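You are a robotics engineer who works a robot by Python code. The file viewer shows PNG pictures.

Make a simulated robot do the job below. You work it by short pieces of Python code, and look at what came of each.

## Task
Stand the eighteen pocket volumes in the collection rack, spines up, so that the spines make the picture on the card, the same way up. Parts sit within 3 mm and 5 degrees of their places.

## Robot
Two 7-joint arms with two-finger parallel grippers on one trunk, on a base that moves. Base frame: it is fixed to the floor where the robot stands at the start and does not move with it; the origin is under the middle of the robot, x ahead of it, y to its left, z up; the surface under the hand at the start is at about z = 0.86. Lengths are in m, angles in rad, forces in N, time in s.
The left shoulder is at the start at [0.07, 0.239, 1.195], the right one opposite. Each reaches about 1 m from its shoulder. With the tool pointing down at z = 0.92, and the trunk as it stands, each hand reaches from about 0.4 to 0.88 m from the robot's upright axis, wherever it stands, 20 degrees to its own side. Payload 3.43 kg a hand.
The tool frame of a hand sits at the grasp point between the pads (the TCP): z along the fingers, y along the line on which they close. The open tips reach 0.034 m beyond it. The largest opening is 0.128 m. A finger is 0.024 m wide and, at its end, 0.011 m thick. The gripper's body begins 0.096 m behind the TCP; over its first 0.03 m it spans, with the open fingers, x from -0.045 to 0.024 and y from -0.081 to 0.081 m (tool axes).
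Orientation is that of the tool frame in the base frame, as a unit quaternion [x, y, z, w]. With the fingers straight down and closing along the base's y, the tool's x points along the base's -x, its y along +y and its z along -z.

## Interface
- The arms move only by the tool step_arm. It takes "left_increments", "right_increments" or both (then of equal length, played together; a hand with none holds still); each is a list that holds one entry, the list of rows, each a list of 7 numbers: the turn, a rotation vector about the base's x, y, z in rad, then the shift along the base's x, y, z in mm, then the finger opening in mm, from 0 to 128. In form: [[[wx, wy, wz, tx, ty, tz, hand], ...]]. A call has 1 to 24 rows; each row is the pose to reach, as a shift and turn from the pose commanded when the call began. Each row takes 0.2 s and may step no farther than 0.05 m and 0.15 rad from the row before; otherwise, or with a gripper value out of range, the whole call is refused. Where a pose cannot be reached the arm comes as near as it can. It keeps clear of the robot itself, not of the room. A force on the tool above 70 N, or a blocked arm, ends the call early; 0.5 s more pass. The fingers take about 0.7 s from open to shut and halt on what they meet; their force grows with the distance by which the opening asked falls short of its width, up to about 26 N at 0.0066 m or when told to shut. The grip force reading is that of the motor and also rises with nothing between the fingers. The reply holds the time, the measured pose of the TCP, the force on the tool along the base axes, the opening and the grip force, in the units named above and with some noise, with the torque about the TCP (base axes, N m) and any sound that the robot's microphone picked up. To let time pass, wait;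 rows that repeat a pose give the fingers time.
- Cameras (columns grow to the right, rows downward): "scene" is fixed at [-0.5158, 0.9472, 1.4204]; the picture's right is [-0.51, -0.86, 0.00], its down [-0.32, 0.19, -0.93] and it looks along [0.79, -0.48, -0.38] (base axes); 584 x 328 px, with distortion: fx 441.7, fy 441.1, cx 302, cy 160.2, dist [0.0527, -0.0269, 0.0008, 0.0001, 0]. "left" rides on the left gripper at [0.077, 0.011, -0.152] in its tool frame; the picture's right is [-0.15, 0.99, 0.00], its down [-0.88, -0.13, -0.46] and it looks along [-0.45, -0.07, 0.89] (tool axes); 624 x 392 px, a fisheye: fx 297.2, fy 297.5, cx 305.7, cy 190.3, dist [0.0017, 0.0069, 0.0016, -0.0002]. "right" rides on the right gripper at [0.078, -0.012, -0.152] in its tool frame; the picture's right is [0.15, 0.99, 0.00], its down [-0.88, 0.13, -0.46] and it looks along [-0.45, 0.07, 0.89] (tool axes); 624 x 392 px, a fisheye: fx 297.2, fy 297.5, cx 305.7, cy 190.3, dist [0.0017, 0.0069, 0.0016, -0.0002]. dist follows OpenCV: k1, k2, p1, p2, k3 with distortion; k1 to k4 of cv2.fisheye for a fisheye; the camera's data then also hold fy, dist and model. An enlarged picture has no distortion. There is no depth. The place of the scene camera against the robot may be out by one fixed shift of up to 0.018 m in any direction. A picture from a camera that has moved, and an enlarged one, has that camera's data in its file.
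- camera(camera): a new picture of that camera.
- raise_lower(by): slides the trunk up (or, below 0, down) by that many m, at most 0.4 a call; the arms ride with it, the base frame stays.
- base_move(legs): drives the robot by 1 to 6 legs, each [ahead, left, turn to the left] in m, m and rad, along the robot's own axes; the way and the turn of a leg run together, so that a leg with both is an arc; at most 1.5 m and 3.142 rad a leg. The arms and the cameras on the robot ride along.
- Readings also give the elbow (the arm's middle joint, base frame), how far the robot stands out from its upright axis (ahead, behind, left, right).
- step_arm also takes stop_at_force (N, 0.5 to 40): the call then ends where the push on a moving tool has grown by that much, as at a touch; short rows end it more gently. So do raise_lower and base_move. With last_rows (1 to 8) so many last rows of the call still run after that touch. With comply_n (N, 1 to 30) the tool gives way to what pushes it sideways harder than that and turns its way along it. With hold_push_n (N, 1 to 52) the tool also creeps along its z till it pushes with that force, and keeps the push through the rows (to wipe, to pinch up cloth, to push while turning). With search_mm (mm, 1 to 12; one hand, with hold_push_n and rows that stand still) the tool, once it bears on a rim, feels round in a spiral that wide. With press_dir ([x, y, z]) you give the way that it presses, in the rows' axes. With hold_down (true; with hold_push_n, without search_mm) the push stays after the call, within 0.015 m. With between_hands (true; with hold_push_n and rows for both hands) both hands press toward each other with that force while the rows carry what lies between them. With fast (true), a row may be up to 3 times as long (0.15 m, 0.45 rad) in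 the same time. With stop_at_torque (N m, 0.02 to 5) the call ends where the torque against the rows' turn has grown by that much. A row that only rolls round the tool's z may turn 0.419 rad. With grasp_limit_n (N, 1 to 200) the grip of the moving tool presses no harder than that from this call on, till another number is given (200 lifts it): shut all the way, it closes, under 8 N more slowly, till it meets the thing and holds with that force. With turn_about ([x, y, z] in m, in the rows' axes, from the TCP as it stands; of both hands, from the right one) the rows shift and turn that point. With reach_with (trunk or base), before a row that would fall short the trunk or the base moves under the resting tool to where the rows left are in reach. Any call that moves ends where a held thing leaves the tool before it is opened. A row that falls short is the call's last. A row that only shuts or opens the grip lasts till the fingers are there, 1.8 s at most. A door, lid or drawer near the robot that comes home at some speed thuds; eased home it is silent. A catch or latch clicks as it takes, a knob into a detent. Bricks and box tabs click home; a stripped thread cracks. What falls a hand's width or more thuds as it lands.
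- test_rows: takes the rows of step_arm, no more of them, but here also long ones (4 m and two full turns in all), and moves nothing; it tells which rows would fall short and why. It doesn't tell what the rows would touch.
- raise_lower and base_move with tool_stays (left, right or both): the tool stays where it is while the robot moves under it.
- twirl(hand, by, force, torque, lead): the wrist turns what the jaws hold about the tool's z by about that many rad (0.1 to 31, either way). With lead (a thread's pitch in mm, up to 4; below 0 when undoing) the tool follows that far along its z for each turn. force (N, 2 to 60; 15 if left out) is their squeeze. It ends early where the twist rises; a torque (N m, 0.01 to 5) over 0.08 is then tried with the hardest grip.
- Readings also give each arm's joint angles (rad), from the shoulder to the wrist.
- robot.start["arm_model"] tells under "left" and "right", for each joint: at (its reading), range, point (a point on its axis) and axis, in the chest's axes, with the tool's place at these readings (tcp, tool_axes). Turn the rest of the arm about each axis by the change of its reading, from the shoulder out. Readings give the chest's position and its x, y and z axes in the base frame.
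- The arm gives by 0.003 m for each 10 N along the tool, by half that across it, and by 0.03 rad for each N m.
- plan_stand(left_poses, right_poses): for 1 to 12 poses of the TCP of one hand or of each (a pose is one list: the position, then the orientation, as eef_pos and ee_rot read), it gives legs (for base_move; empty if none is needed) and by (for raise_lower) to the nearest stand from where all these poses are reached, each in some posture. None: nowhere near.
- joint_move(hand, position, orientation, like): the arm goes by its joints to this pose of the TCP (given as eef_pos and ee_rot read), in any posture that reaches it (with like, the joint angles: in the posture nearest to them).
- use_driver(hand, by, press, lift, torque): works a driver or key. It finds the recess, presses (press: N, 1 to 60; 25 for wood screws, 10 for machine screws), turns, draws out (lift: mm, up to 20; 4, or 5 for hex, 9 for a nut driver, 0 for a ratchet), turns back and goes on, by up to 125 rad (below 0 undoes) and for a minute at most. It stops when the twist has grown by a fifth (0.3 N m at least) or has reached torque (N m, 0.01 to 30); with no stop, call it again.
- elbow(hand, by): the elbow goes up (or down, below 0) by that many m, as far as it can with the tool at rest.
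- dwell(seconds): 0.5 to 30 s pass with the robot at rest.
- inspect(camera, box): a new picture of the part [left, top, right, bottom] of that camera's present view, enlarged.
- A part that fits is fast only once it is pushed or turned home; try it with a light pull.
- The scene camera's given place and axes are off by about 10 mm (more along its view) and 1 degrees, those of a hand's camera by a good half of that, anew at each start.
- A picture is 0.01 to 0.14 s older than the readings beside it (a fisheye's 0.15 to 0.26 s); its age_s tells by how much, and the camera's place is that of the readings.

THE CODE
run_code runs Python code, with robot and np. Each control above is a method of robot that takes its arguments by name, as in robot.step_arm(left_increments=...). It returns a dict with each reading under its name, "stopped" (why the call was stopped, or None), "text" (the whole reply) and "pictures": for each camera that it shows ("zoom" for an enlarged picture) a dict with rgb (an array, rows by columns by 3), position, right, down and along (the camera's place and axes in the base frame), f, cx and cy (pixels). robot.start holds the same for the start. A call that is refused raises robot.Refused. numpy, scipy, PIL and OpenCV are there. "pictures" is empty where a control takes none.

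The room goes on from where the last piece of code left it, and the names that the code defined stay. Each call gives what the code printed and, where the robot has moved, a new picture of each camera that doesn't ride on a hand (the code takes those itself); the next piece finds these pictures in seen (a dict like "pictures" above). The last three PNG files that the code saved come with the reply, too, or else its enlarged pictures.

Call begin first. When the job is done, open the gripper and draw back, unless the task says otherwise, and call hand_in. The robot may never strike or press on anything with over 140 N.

Request:
begin()

```text
The code runs in /workdir/runs/start0.
time: 0.0
left_eef_pos: [0.4346, 0.382, 1.1447]
left_ee_rot: [-0.002, 1.0, -0.001, 0.001]
left_ft_force: [0.7, 0.9, -0.8]
left_ft_torque: [0.03, -0.01, 0.01]
left_opening: 0.1279
left_grip_force: 0.1
left_joint angles: [-0.293, 2.147, 0.508, 2.149, 2.115, -1.4, 0.763]
left_elbow: [0.1682, 0.5889, 1.4227]
right_eef_pos: [0.4411, -0.0225, 1.1153]
right_ee_rot: [0.001, 1.0, -0.001, -0.002]
right_ft_force: [0.5, -0.4, 0.4]
right_ft_torque: [-0.03, 0.0, -0.02]
right_opening: 0.128
right_grip_force: 0.1
right_joint angles: [1.695, 0.319, -1.239, 2.066, -1.285, 1.834, -1.335]
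right_elbow: [0.4797, -0.3462, 1.2592]
trunk travel left (down, up): [-0.675, 0.265]
robot x, y, heading: [0.0017, 0.0017, 0.002]
stands out: [0.558, 0.299, 0.68, 0.415]
chest position: [0.0049, 0.0018, 1.1944]
chest axes: [[1.0, 0.0, -0.0034], [0.0, 1.0, -0.0014], [0.0034, 0.0014, 1.0]]
at 0 s; pictures: scene
```

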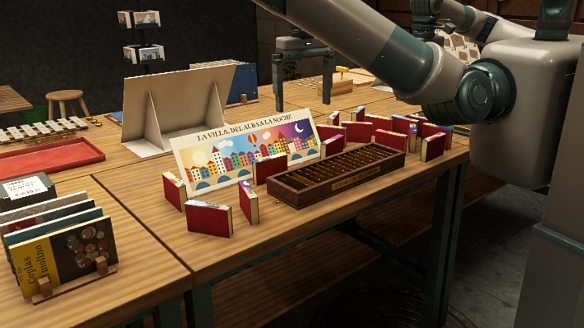

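```python
from PIL import Image
import json
def save(p,name,scale=1):
    im=Image.fromarray(p['rgb'])
    if scale!=1: im=im.resize((int(im.width*scale),int(im.height*scale)),Image.LANCZOS)
    im.save(name)
print(robot.start.keys())
L=robot.camera(camera='left'); R=robot.camera(camera='right')
print(L['text'])
pl=L['pictures']['left'];pr=R['pictures']['right']
print({k:v for k,v in pl.items() if k!='rgb'})
save(pl,'l.png',2);save(pr,'r.png',2)
z=robot.inspect(camera='scene',box=[150,90,470,260])
print({k:(v if k!='rgb' else v.shape) for k,v in z['pictures']['zoom'].items()})
save(z['pictures']['zoom'],'z.png')
print(robot.start['arm_model'])
```

```text
dict_keys(['stopped', 'text', 'time', 'left_eef_pos', 'left_ee_rot', 'left_ft_force', 'left_ft_torque', 'left_opening', 'left_grip_force', 'left_joint angles', 'left_elbow', 'right_eef_pos', 'right_ee_rot', 'right_ft_force', 'right_ft_torque', 'right_opening', 'right_grip_force', 'right_joint angles', 'right_elbow', 'trunk travel left (down, up)', 'robot x, y, heading', 'stands out', 'chest position', 'chest axes', 'pictures', 'arm_model'])
taken
{'position': array([0.3569, 0.3924, 1.2964]), 'right': array([ 0.1443,  0.9895, -0.0032]), 'down': array([ 0.8808, -0.127 ,  0.4561]), 'along': array([ 0.4509, -0.0687, -0.8899]), 'f': 297.2, 'cx': 305.7, 'cy': 190.3, 'fy': 297.5, 'dist': array([ 0.0017,  0.0069,  0.0016, -0.0002]), 'model': 'fisheye', 'age_s': 0.216}
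{'position': array([-0.5158,  0.9472,  1.4204]), 'right': array([-0.5135, -0.8581,  0.    ]), 'down': array([-0.3235,  0.1936, -0.9262]), 'along': array([ 0.7948, -0.4756, -0.377 ]), 'f': 811.3, 'cx': 277.5, 'cy': 136.6, 'age_s': 0.07, 'rgb': (327, 584, 3)}
{'left': {'at': [-0.29287, 2.14658, 0.50772, 2.14833, 2.11482, -1.39923, 0.76253], 'range': [[-1.15192, 2.96706], [-0.40143, 2.56563], [-2.56563, 2.56563], [0.03491, 2.51327], [-2.86234, 2.86234], [-2.00713, 2.00713], [-3.00197, 3.00197]], 'point': [[0.066, 0.1617, 0.0008], [0.066, 0.2378, 0.0009], [0.0859, 0.3455, 0.0681], [0.1637, 0.5882, 0.2295], [0.2619, 0.5332, 0.2283], [0.4254, 0.3777, 0.19], [0.4257, 0.3778, 0.135]], 'axis': [[0.0, -1.0, -0.0014], [0.9584, 0.0004, -0.2855], [-0.1554, -0.8381, -0.5229], [0.2567, 0.4769, -0.8406], [-0.7144, 0.6795, 0.1673], [-0.6899, -0.7239, -0.0057], [-0.0064, -0.0017, 1.0]], 'slides': [False, False, False, False, False, False, False], 'tcp': [0.4269, 0.3781, -0.046], 'tool_axes': [[-1.0, -0.0012, -0.0064], [-0.0012, 1.0, 0.0017], [0.0064, 0.0017, -1.0]]}, 'right': {'at': [1.69437, 0.3187, -1.23883, 2.0663, -1.28509, 1.83486, -1.33518], 'range': [[-1.15192, 2.96706], [-0.40143, 2.56563], [-2.56563, 2.56563], [0.03491, 2.51327], [-2.86234, 2.86234], [-2.00713, 2.00713], [-3.00197, 3.00197]], 'point': [[0.066, -0.1649, 0.0004], [0.066, -0.2411, 0.0003], [0.187, -0.2813, 0.0157], [0.4778, -0.346, 0.0634], [0.4844, -0.24, 0.1006], [0.4327, -0.0252, 0.1605], [0.433, -0.0251, 0.1055]], 'axis': [[0.0, -1.0, -0.0014], [0.1267, 0.0013, -0.9919], [0.942, -0.3134, 0.1199], [-0.221, -0.3107, 0.9245], [-0.2258, 0.9385, 0.2614], [-0.9726, -0.2324, -0.0058], [0.0055, 0.0018, -1.0]], 'slides': [False, False, False, False, False, False, False], 'tcp': [0.434, -0.0248, -0.0755], 'tool_axes': [[-1.0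, 0.0011, -0.0055], [0.0011, 1.0, 0.0018], [0.0055, 0.0018, -1.0]]}}
at 0 s; pictures: l.png, r.png, z.png
```

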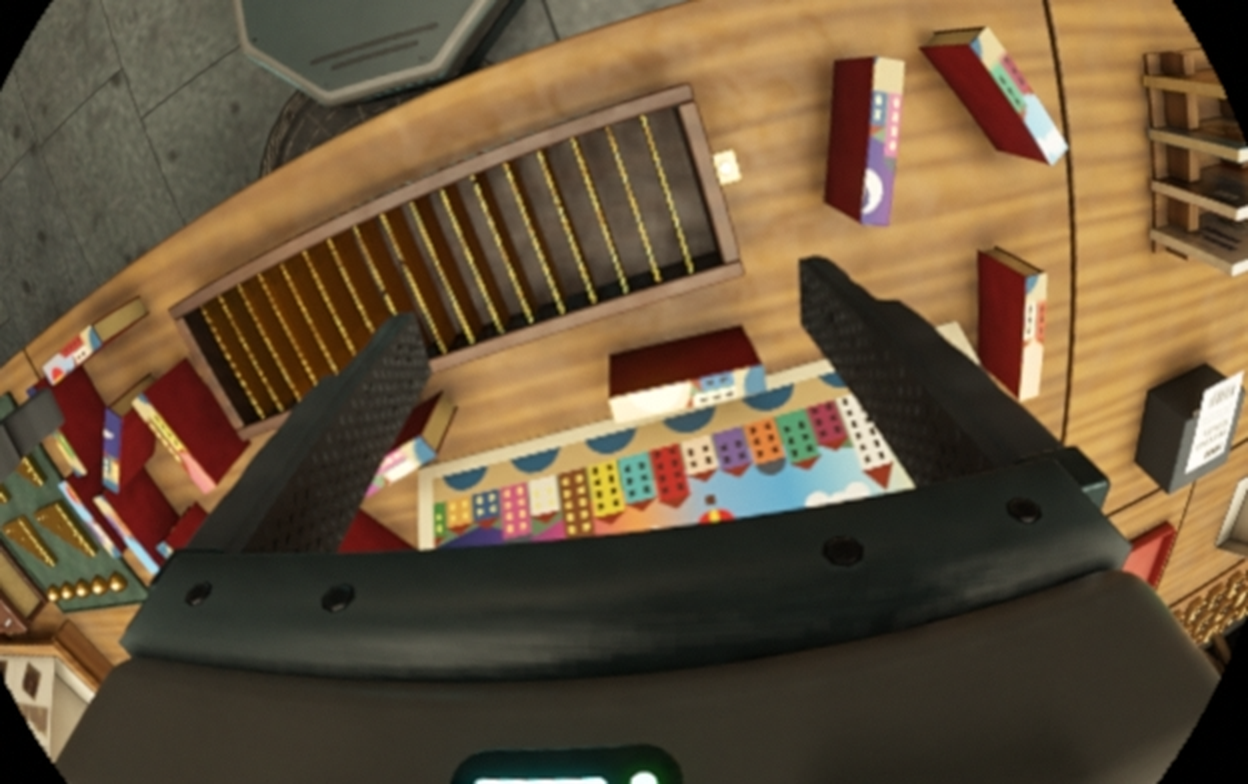

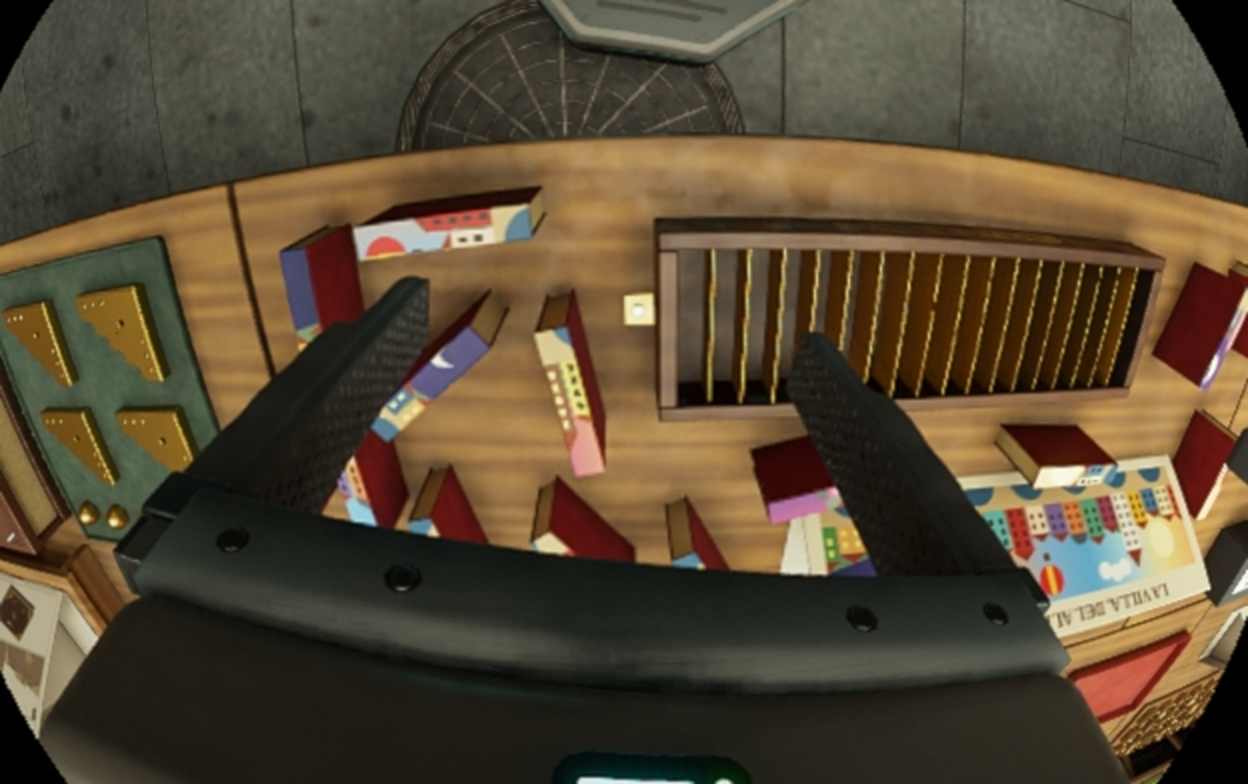

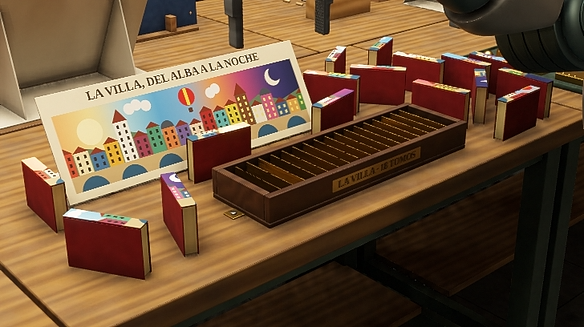

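```python
z1=robot.inspect(camera='scene',box=[165,100,330,200])['pictures']['zoom'];save(z1,'z1.png',2)
z2=robot.inspect(camera='scene',box=[310,95,460,180])['pictures']['zoom'];save(z2,'z2.png',2)
z3=robot.inspect(camera='scene',box=[155,145,325,245])['pictures']['zoom'];save(z3,'z3.png',2)
```

```text
at 0 s; pictures: z1.png, z2.png, z3.png
```

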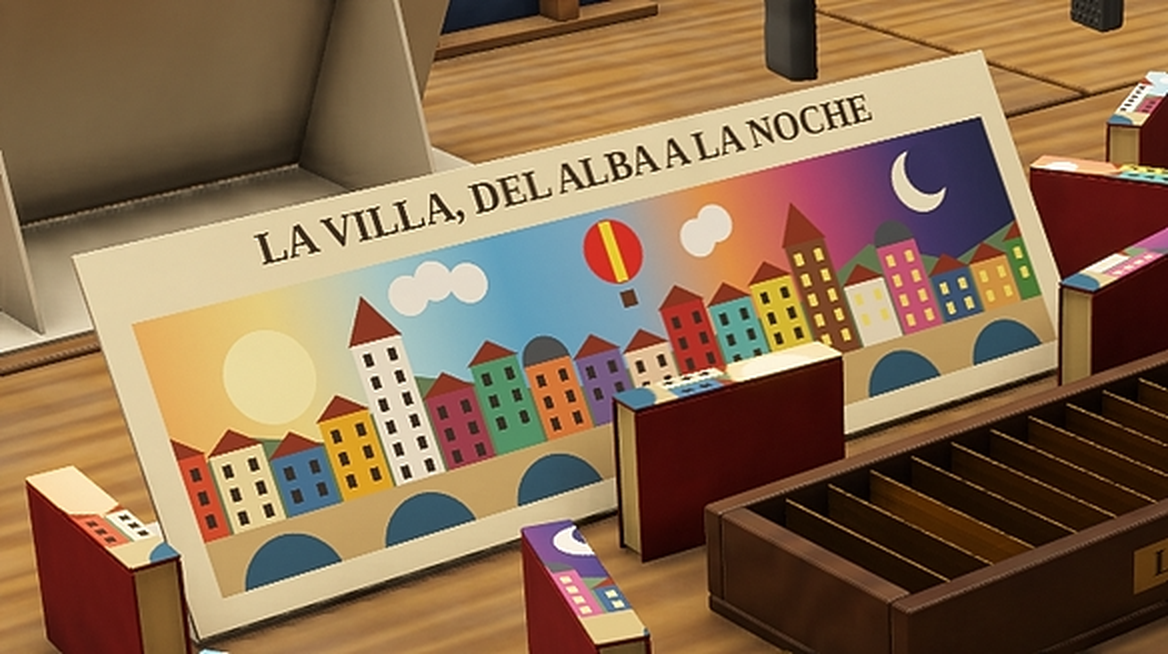

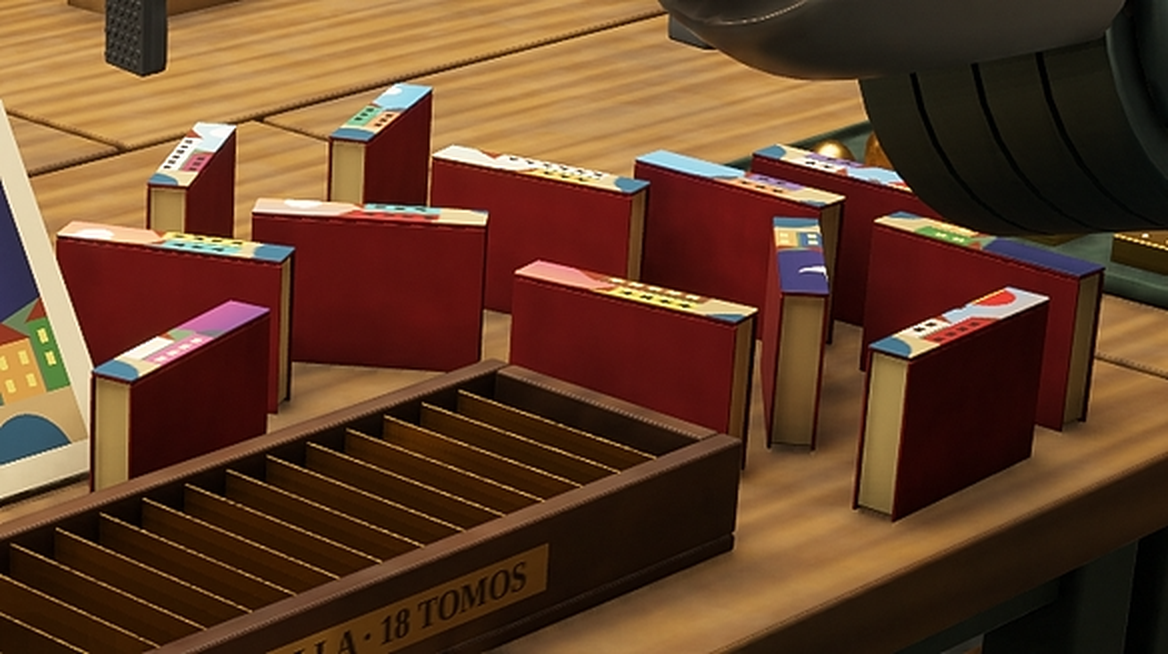

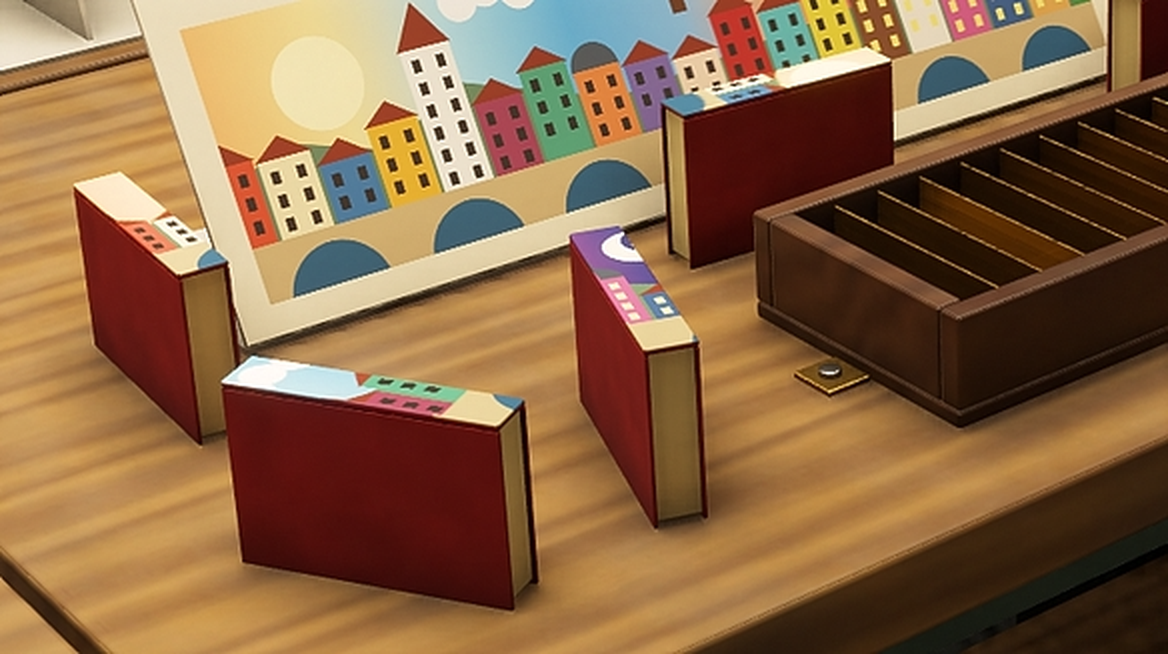

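```python
import time, cv2
from scipy.spatial.transform import Rotation as Rot
def camR(p): return np.array([p['right'],p['down'],p['along']]).T  # cam->base
def proj(p,X):
    X=np.asarray(X,float); sh=X.shape[:-1]
    Xc=(X.reshape(-1,3)-p['position'])@camR(p)
    f=p['f'];fy=p.get('fy',f)
    if p.get('model')=='fisheye':
        r=np.hypot(Xc[:,0],Xc[:,1]); th=np.arctan2(r,Xc[:,2]); k=p['dist']
        td=th*(1+k[0]*th**2+k[1]*th**4+k[2]*th**6+k[3]*th**8)
        s=td/np.maximum(r,1e-12); x=Xc[:,0]*s;y=Xc[:,1]*s
    else:
        x=Xc[:,0]/Xc[:,2];y=Xc[:,1]/Xc[:,2]
        if 'dist' in p and p['dist'] is not None:
            k1,k2,p1,p2,k3=p['dist']; r2=x*x+y*y; c=1+k1*r2+k2*r2**2+k3*r2**3
            x,y=x*c+2*p1*x*y+p2*(r2+2*x*x), y*c+p1*(r2+2*y*y)+2*p2*x*y
        bad=Xc[:,2]<=0.01; x=np.where(bad,-1e3,x);y=np.where(bad,-1e3,y)
    return np.stack([f*x+p['cx'],fy*y+p['cy']],-1).reshape(sh+(2,))
def raycam(p,uv):
    uv=np.asarray(uv,float).reshape(-1,2); f=p['f'];fy=p.get('fy',f)
    x=(uv[:,0]-p['cx'])/f;y=(uv[:,1]-p['cy'])/fy
    if p.get('model')=='fisheye':
        td=np.hypot(x,y);th=td.copy();k=p['dist']
        for _ in range(12): th=td/(1+k[0]*th**2+k[1]*th**4+k[2]*th**6+k[3]*th**8)
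        s=np.sin(th)/np.maximum(td,1e-12); d=np.stack([x*s,y*s,np.cos(th)],-1)
    else:
        if 'dist' in p and p['dist'] is not None:
            u=cv2.undistortPoints(uv.reshape(-1,1,2),np.array([[f,0,p['cx']],[0,fy,p['cy']],[0,0,1.]]),np.array(p['dist'])).reshape(-1,2);x,y=u[:,0],u[:,1]
        d=np.stack([x,y,np.ones_like(x)],-1); d/=np.linalg.norm(d,axis=1)[:,None]
    return d
def ray(p,uv): return raycam(p,uv)@camR(p).T
def onz(p,uv,z):
    d=ray(p,uv); t=(z-p['position'][2])/d[:,2]; return p['position']+d*t[:,None]
def ortho(p,z,x0,x1,y0,y1,res=0.0005,interp=cv2.INTER_CUBIC):
    # up = +x, left = +y
    xs=np.arange(x1,x0,-res);ys=np.arange(y1,y0,-res)
    Y,X=np.meshgrid(ys,xs); uv=proj(p,np.stack([X,Y,np.full_like(X,z)],-1)).astype(np.float32)
    return cv2.remap(p['rgb'],uv[...,0],uv[...,1],interp)
def grid(im,x1,y1,res,step=0.05,col=(0,255,255)):
    im=im.copy();h,w=im.shape[:2]
    x=np.floor(x1/step)*step
    while (x1-x)/res<h:
        r=int(round((x1-x)/res)); 
        if r<h: im[r,::4]=col
        cv2.putText(im,'%.2f'%x,(2,r-2),0,0.4,col,1); x-=step
    y=np.floor(y1/step)*step
    while (y1-y)/res<w:
        c=int(round((y1-y)/res)); 
        if c<w: im[::4,c]=col
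        cv2.putText(im,'%.2f'%y,(c+2,12),0,0.4,col,1); y-=step
    return im
def sv(im,name): Image.fromarray(im).save(name)
sv(grid(ortho(pl,0.92,0.2,0.7,-0.1,0.75,0.0007),0.7,0.75,0.0007),'l.png')
sv(grid(ortho(pr,0.92,0.2,0.7,-0.35,0.5,0.0007),0.7,0.5,0.0007),'r.png')
print(robot.start['pictures']['scene'].keys())
```

```text
dict_keys(['position', 'right', 'down', 'along', 'f', 'cx', 'cy', 'fy', 'dist', 'model', 'age_s', 'rgb'])
at 0 s; pictures: l.png, r.png
```

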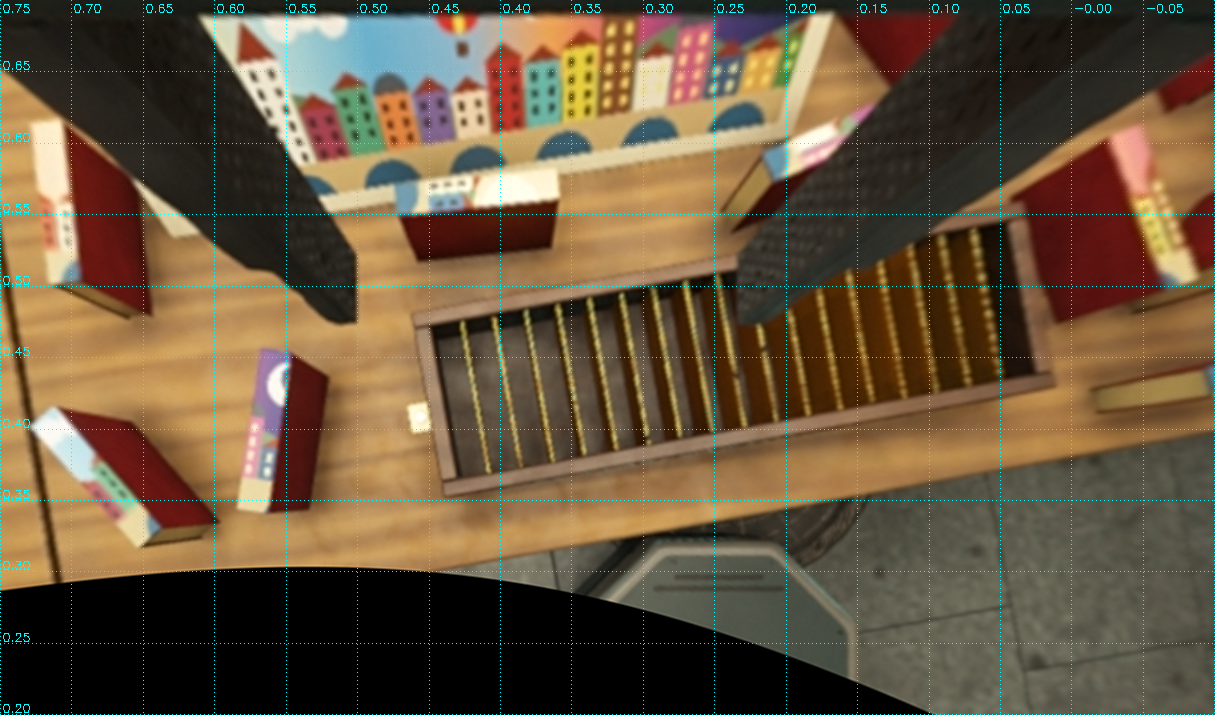

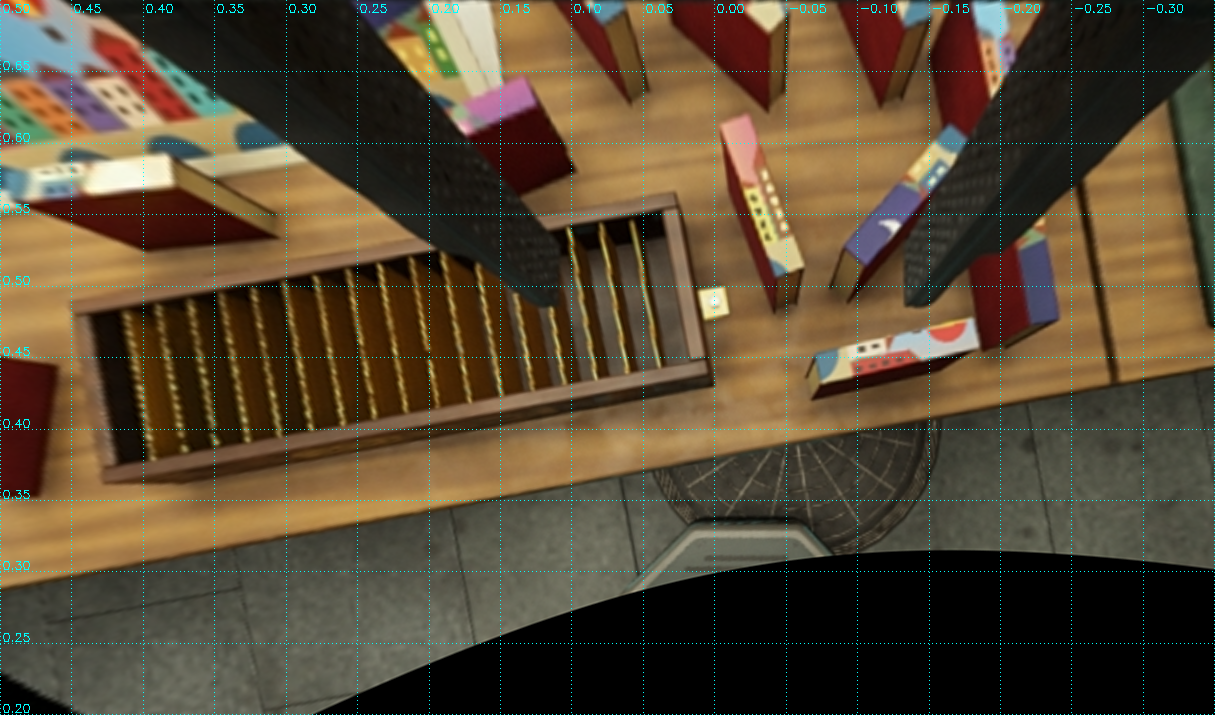

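```python
ST={}
def upd(r):
    for k,v in r.items():
        if k not in('pictures','text'): ST[k]=v
    return r
upd(robot.start)
def pose(h): return np.array(ST[h+'_eef_pos'],float),Rot.from_quat(ST[h+'_ee_rot'])
OPEN={'left':128.,'right':128.}
R0=Rot.from_quat([0,1,0,0])
def Rdown(yaw_deg,tilt_deg=0):
    # yaw about base z; tilt about tool y
    return Rot.from_euler('z',yaw_deg,degrees=True)*R0*Rot.from_euler('y',tilt_deg,degrees=True)
def mkrows(h,p,R=None,op=None,step=0.04,rstep=0.12,hold=0,ease=True):
    p0,Rc=pose(h)
    p=p0 if p is None else np.array(p,float)
    R=Rc if R is None else R
    op=OPEN[h] if op is None else op
    rv=(R*Rc.inv()).as_rotvec(); d=p-p0
    n=max(1,int(np.ceil(max(np.linalg.norm(d)/step,np.linalg.norm(rv)/rstep))))
    rows=[list(rv*i/n)+list(d*1000*i/n)+[op] for i in range(1,n+1)]
    rows+= [rows[-1]]*hold
    return [[float(x) for x in r] for r in rows]
def mv(h,p=None,R=None,op=None,step=0.04,rstep=0.12,hold=0,verbose=True,**kw):
    while True:
        rows=mkrows(h,p,R,op,step,rstep,hold)
        last=len(rows)<=24
        r=upd(robot.step_arm(**{h+'_increments':[rows[:24]]},**kw))
        if op is not None: OPEN[h]=op
        if last or r['stopped']: break
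    if verbose or r['stopped']: rep(h,r,p,R)
    return r
def rep(h,r=None,p=None,R=None):
    q,Rc=pose(h)
    s='%s pos %s'%(h,np.round(q,4))
    if p is not None: s+=' err %s'%np.round((q-np.array(p))*1000,1)
    if R is not None: s+=' rerr %s'%np.round(np.degrees((Rc*R.inv()).as_rotvec()),2)
    s+=' F %s op %.1f gf %.1f t %.1f'%(ST[h+'_ft_force'],ST[h+'_opening']*1000,ST[h+'_grip_force'],ST['time'])
    if r is not None and r['stopped']: s+=' STOPPED '+str(r['stopped'])
    if r is not None:
        for ln in r['text'].split('\n'):
            k=ln.split(':')[0]
            if k not in ST or 'sound' in k: s+=' | '+ln
    print(s)
PICS=[]
def pic(h,wait=True):
    if wait: upd(robot.dwell(seconds=0.5))
    p=robot.camera(camera=h)['pictures'][h]
    p['hand']=h;p['tcp']=pose(h)[0];p['R']=pose(h)[1];p['op']=ST[h+'_opening']
    PICS.append(p);return p
def zoom(h,box):
    p=robot.inspect(camera=h,box=[int(b) for b in box])['pictures']['zoom']
    p['hand']=h
    if h!='scene': p['tcp']=pose(h)[0];p['R']=pose(h)[1];p['op']=ST[h+'_opening']
    return p
r=mv('right',[0.70,-0.05,1.13],Rdown(0))
print(r['text'])
p=pic('right');save(p,'r.png',2)
sv(grid(ortho(p,0.93,0.4,0.95,-0.4,0.35,0.0007),0.95,0.35,0.0007),'o.png')
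```

```text
right pos [ 0.6984 -0.0496  1.1315] err [-1.6  0.4  1.5] rerr [-0.11 -0.34 -0.11] F [-0.5, 0.5, -0.2] op 128.0 gf 0.0 t 2.8
time: 2.8
left_eef_pos: [0.4346, 0.3824, 1.1448]
left_ee_rot: [-0.002, 1.0, -0.001, 0.0]
left_ft_force: [0.2, 0.4, 0.3]
left_ft_torque: [0.0, -0.01, -0.02]
left_opening: 0.1279
left_grip_force: 0.1
left_joint angles: [-0.29, 2.147, 0.508, 2.145, 2.119, -1.405, 0.759]
left_elbow: [0.1669, 0.5887, 1.4215]
right_eef_pos: [0.6984, -0.0496, 1.1315]
right_ee_rot: [0.001, 1.0, -0.001, 0.003]
right_ft_force: [-0.5, 0.5, -0.2]
right_ft_torque: [0.0, 0.03, -0.01]
right_opening: 0.128
right_grip_force: 0.0
right_joint angles: [1.798, 0.23, -1.471, 1.183, -1.428, 1.787, -2.162]
right_elbow: [0.4839, -0.3086, 1.2945]
right joints allow a turn about the tool's z of: [5.236, -0.698]
trunk travel left (down, up): [-0.675, 0.265]
robot x, y, heading: [0.0017, 0.0017, 0.002]
stands out: [0.751, 0.299, 0.68, 0.381]
chest position: [0.006, 0.0024, 1.1922]
chest axes: [[1.0, 0.0, -0.0038], [0.0, 1.0, -0.0014], [0.0038, 0.0014, 1.0]]
at 3 s; pictures: scene, r.png, o.png
```

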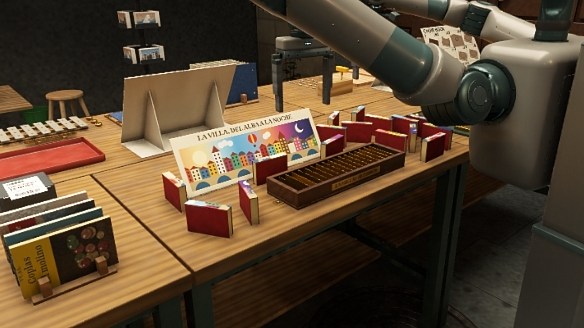

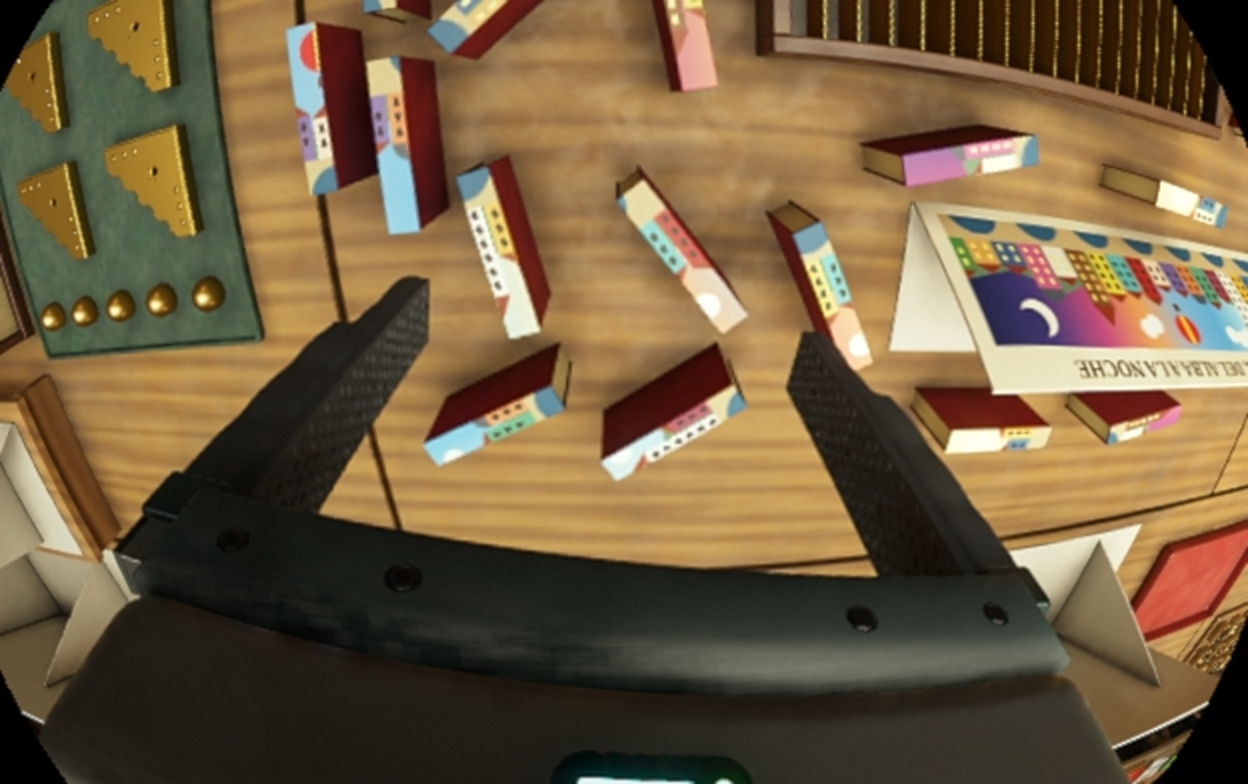

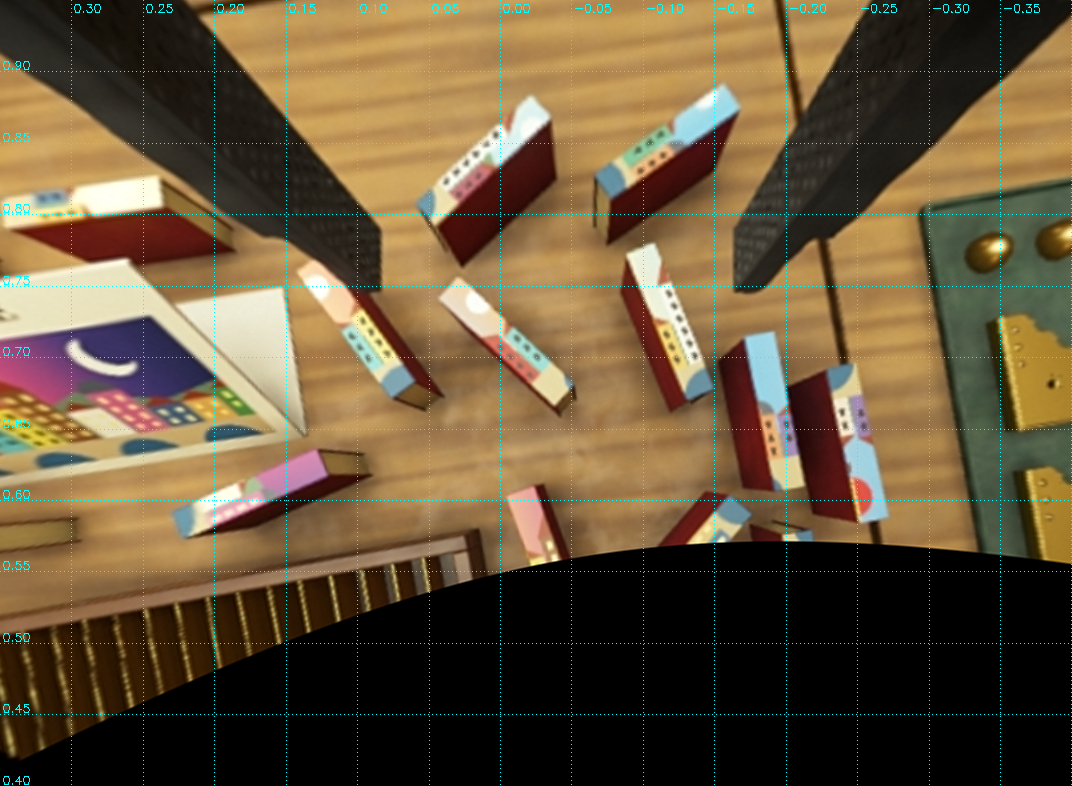

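```python
t=time.time()
z=zoom('right',[208,50,416,180]);print({k:(v if k!='rgb' else v.shape) for k,v in z.items()});save(z,'z1.png',2)
print(time.time()-t)
z=zoom('right',[416,60,624,190]);print({k:(v if k!='rgb' else v.shape) for k,v in z.items()});save(z,'z2.png',2)
print({k:(v if k!='rgb' else v.shape) for k,v in p.items()})
z=zoom('right',[0,0,624,392]);print({k:(v if k!='rgb' else v.shape) for k,v in z.items()});save(z,'z3.png',2)
print(ST['time'],robot.dwell(seconds=0.5)['time'])
import os;print(os.cpu_count())
```

```text
{'position': array([ 0.6193, -0.0619,  1.2841]), 'right': array([-0.1437,  0.9896, -0.0032]), 'down': array([0.8777, 0.129 , 0.4615]), 'along': array([ 0.4572,  0.0635, -0.8871]), 'f': 787.7, 'cx': 291.2, 'cy': 536.9, 'age_s': 0.209, 'rgb': (624, 624, 3), 'hand': 'right', 'tcp': array([ 0.6984, -0.0496,  1.1316]), 'R': Rotation.from_matrix(array([[-0.99998   ,  0.00200598,  0.00599793],
                            [ 0.00199398,  0.999996  , -0.00200598],
                            [-0.00600193, -0.00199398, -0.99998   ]])), 'op': 0.128}
2.2767174243927
{'position': array([ 0.6193, -0.0619,  1.2841]), 'right': array([-0.1437,  0.9896, -0.0032]), 'down': array([0.8777, 0.129 , 0.4615]), 'along': array([ 0.4572,  0.0635, -0.8871]), 'f': 291.1, 'cx': -0.4, 'cy': 624.1, 'age_s': 0.209, 'rgb': (624, 624, 3), 'hand': 'right', 'tcp': array([ 0.6984, -0.0496,  1.1316]), 'R': Rotation.from_matrix(array([[-0.99998   ,  0.00200598,  0.00599793],
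                            [ 0.00199398,  0.999996  , -0.00200598],
                            [-0.00600193, -0.00199398, -0.99998   ]])), 'op': 0.128}
{'position': array([ 0.6193, -0.0619,  1.2841]), 'right': array([-0.1437,  0.9896, -0.0032]), 'down': array([0.8777, 0.129 , 0.4615]), 'along': array([ 0.4572,  0.0635, -0.8871]), 'f': 297.2, 'cx': 305.7, 'cy': 190.3, 'fy': 297.5, 'dist': array([ 0.0017,  0.0069,  0.0016, -0.0002]), 'model': 'fisheye', 'age_s': 0.209, 'rgb': (392, 624, 3), 'hand': 'right', 'tcp': array([ 0.6984, -0.0496,  1.1316]), 'R': Rotation.from_matrix(array([[-0.99998   ,  0.00200598,  0.00599793],
                            [ 0.00199398,  0.999996  , -0.00200598],
                            [-0.00600193, -0.00199398, -0.99998   ]])), 'op': 0.128}
{'position': array([ 0.6193, -0.0619,  1.2841]), 'right': array([-0.1437,  0.9896, -0.0032]), 'down': array([0.8777, 0.129 , 0.4615]), 'along': array([ 0.4572,  0.0635, -0.8871]), 'f': 145.5, 'cx': 311.8, 'cy': 311.8, 'age_s': 0.209, 'rgb': (624, 624, 3), 'hand': 'right', 'tcp': array([ 0.6984, -0.0496,  1.1316]), 'R': Rotation.from_matrix(array([[-0.99998   ,  0.00200598,  0.00599793],
                            [ 0.00199398,  0.999996  , -0.00200598],
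                            [-0.00600193, -0.00199398, -0.99998   ]])), 'op': 0.128}
3.3 3.8
2
at 4 s; pictures: scene, z1.png, z2.png, z3.png
```

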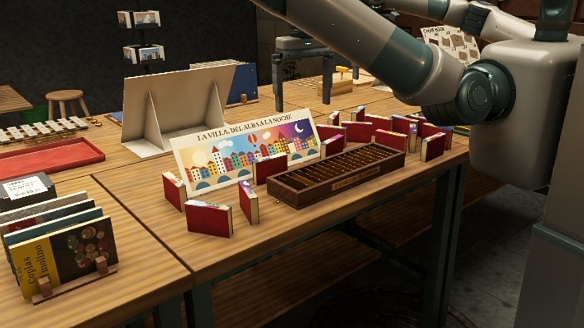

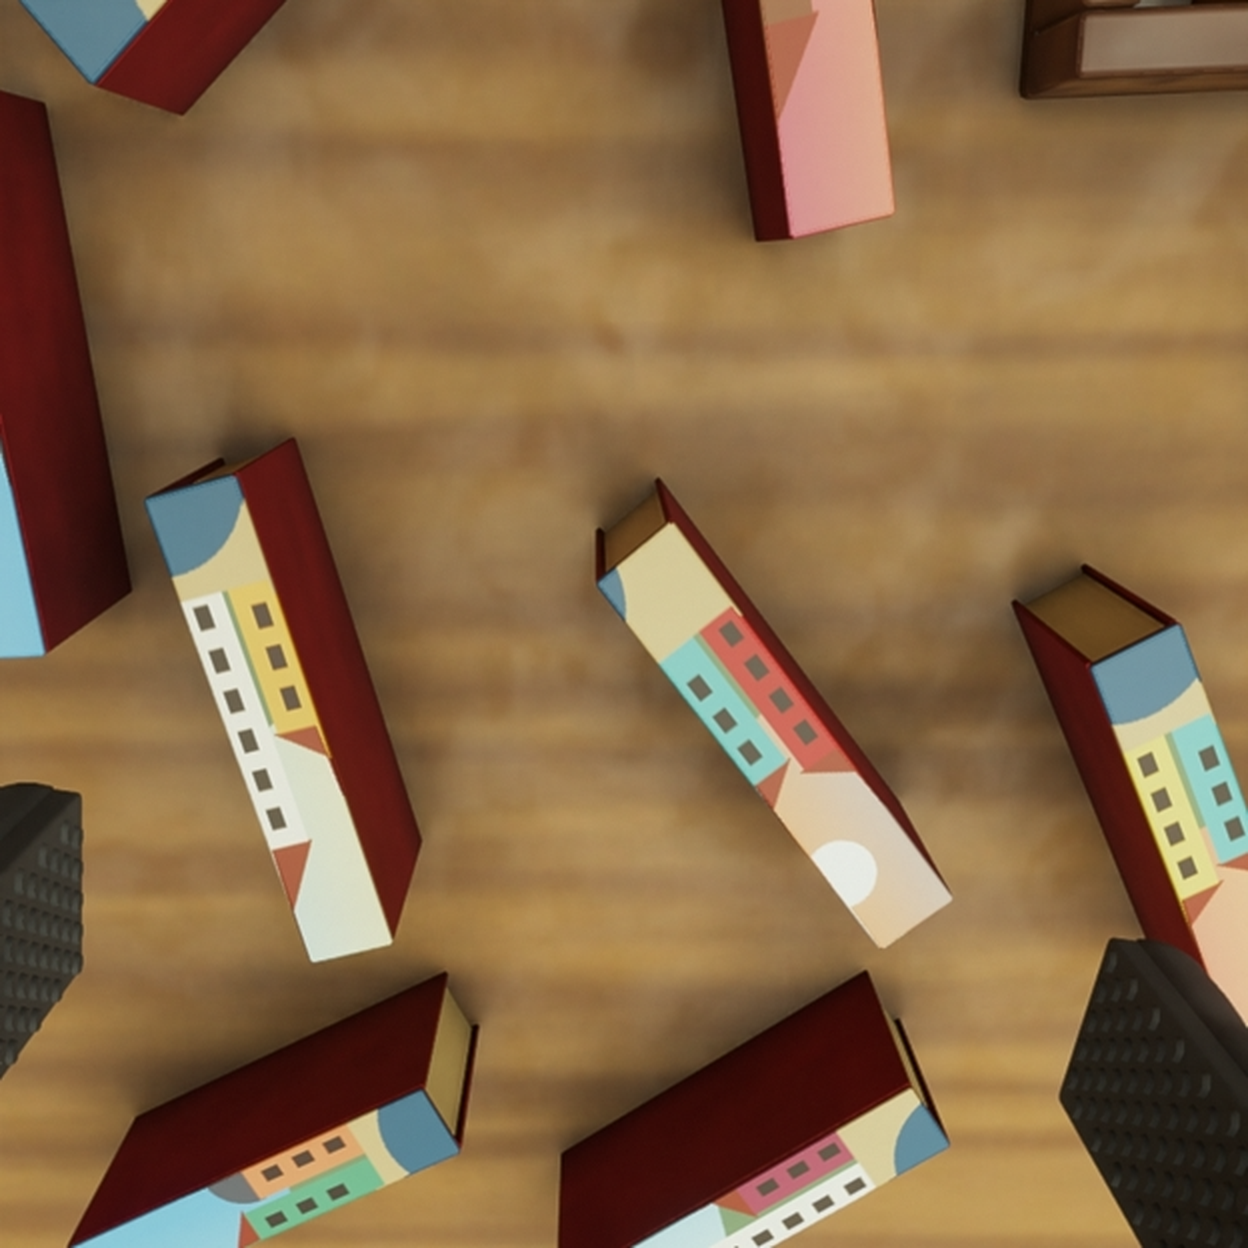

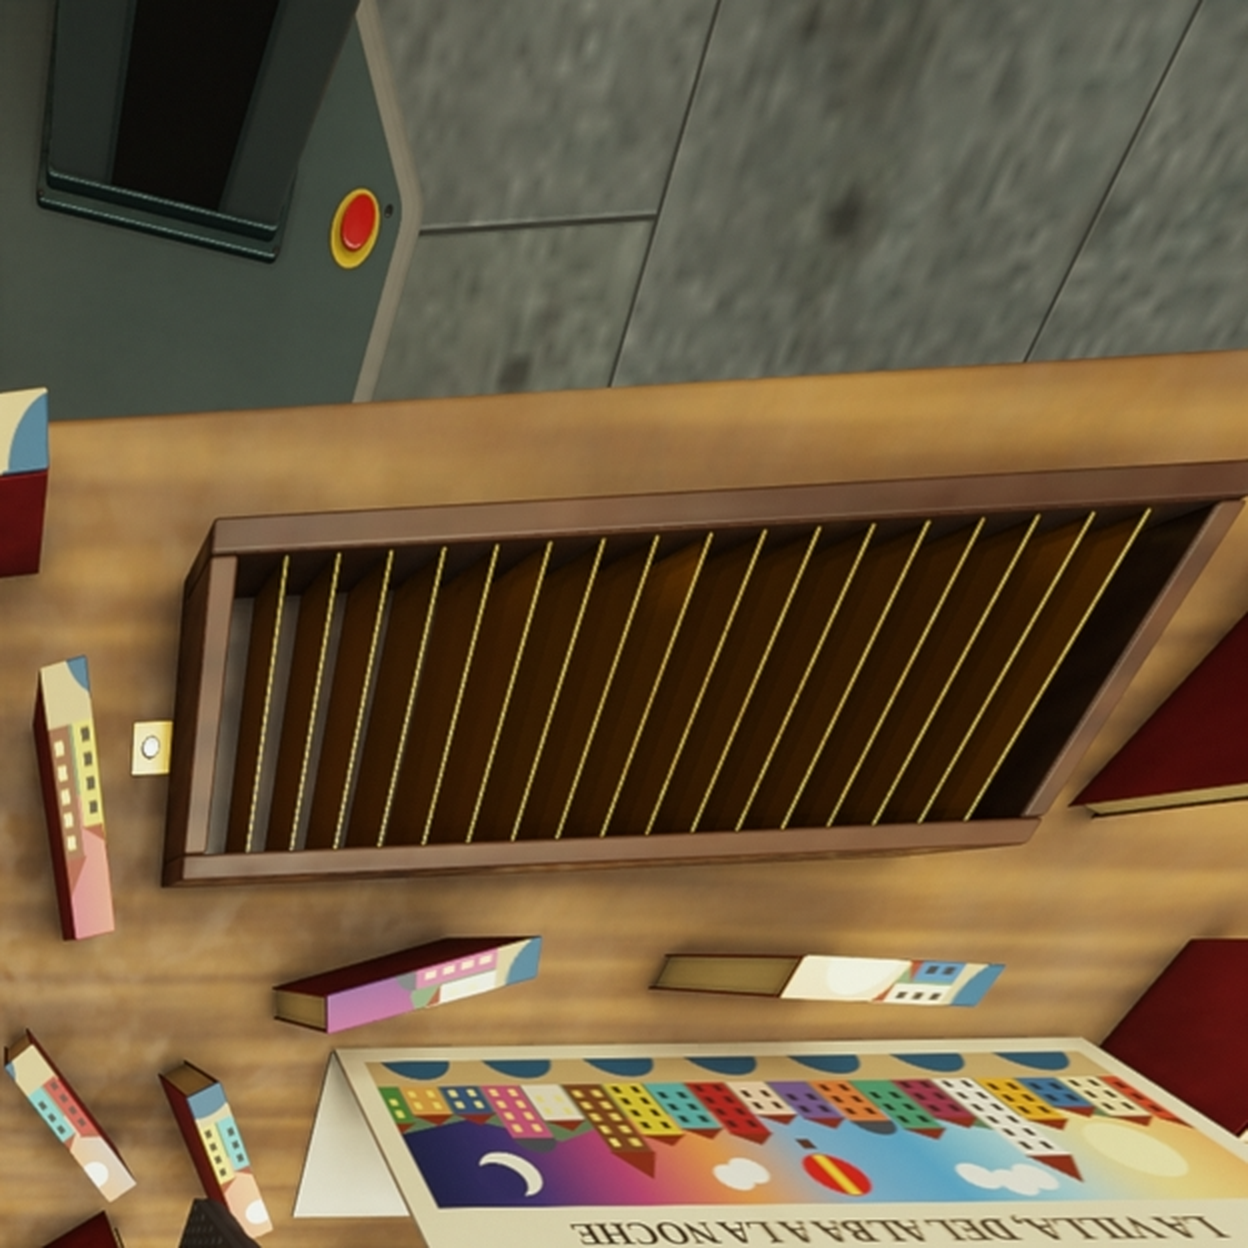

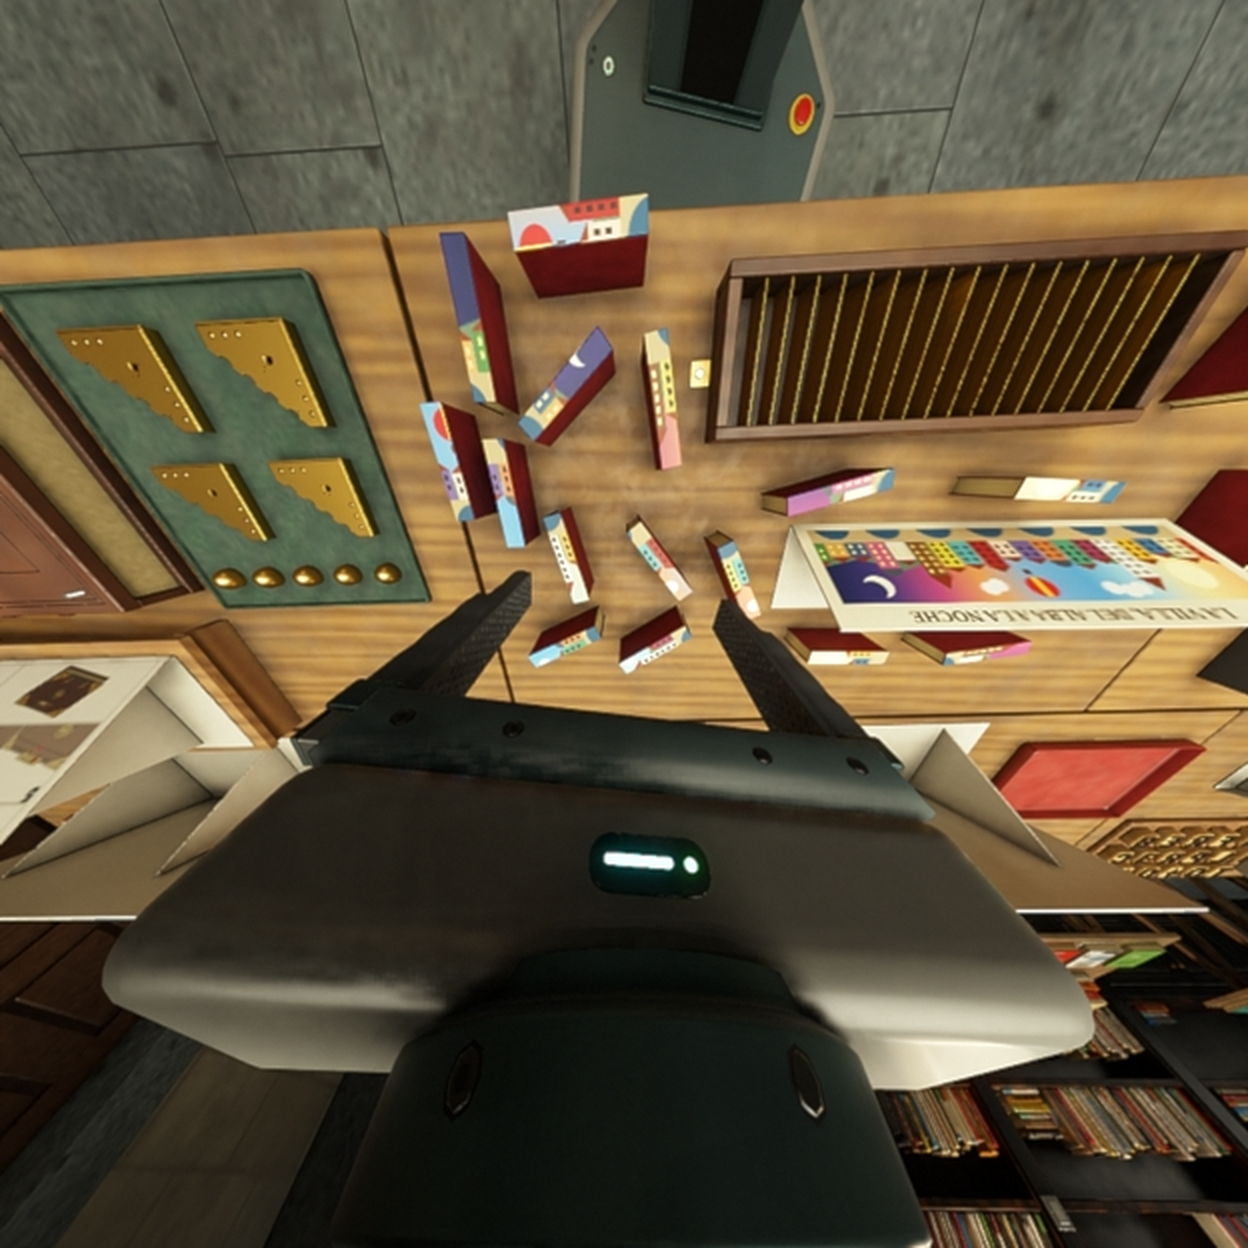

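```python
CAL={'right':[], 'left':[]}
def calshot(h,box=[150,0,462,290]):
    upd(robot.dwell(seconds=0.6))
    z=zoom(h,box); CAL[h].append(z); return z
plan=[([0.70,-0.05,1.13],0,0),([0.62,-0.10,1.07],0,0),([0.62,-0.12,1.09],-45,0),([0.60,-0.12,1.07],-90,0),([0.58,-0.03,1.12],-90,-15),
      ([0.56,-0.12,1.08],-135,0)]
for p_,y_,t_ in plan:
    r=mv('right',p_,Rdown(y_,t_)); 
    if r['stopped']:break
    z=calshot('right'); print(ST['right_joint angles'],ST.get('right joints allow a turn about the tool\'s z of'),z['f'])
ims=[c['rgb'] for c in CAL['right']]
sv(np.vstack([np.hstack(ims[:3]),np.hstack(ims[3:6])]),'m.png')
```

```text
right pos [ 0.7002 -0.0505  1.1305] err [ 0.2 -0.5  0.5] rerr [ 0.    0.23 -0.11] F [-0.6, 1.2, -0.4] op 128.0 gf 0.2 t 5.0
[1.794, 0.227, -1.47, 1.169, -1.424, 1.789, -2.171] [5.236, -0.698] 455.7
right pos [ 0.6192 -0.1004  1.0729] err [-0.8 -0.4  2.9] rerr [ 0.34 -0.23  0.46] F [0.2, -0.4, 1.2] op 128.0 gf 0.1 t 6.8
[1.719, 0.463, -1.485, 1.646, -1.424, 1.703, -1.95] [5.061, -1.047] 455.7
right pos [ 0.6228 -0.1186  1.0856] err [ 2.8  1.4 -4.4] rerr [-0.23  0.34  0.08] F [-0.5, 0.5, 0.5] op 128.0 gf 0.1 t 9.4
[1.775, 0.489, -1.527, 1.628, -1.384, 1.702, -1.204] [4.538, -1.745] 455.7
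right pos [ 0.6007 -0.1198  1.0716] err [0.7 0.2 1.6] rerr [-0.49 -0.32 -0.16] F [0.4, -0.5, -0.1] op 128.0 gf 0.1 t 11.9
[1.801, 0.52, -1.587, 1.733, -1.367, 1.639, -0.351] [3.665, -2.618] 455.7
right pos [ 0.5799 -0.0332  1.1206] err [-0.1 -3.2  0.6] rerr [ 0.14 -0.11 -0.23] F [0.8, 0.6, 0.5] op 128.0 gf 0.0 t 14.3
[1.969, 0.202, -1.709, 1.569, -1.248, 1.77, -0.244] [3.665, -2.793] 455.7
right pos [ 0.5569 -0.1171  1.0799] err [-3.1  2.9 -0.1] rerr [0.   0.   0.03] F [-0.2, -0.5, -0.2] op 128.0 gf 0.0 t 17.5
[1.955, 0.545, -1.754, 1.868, -1.255, 1.497, 0.496] [2.967, -3.491] 455.7
at 18 s; pictures: scene, m.png
```

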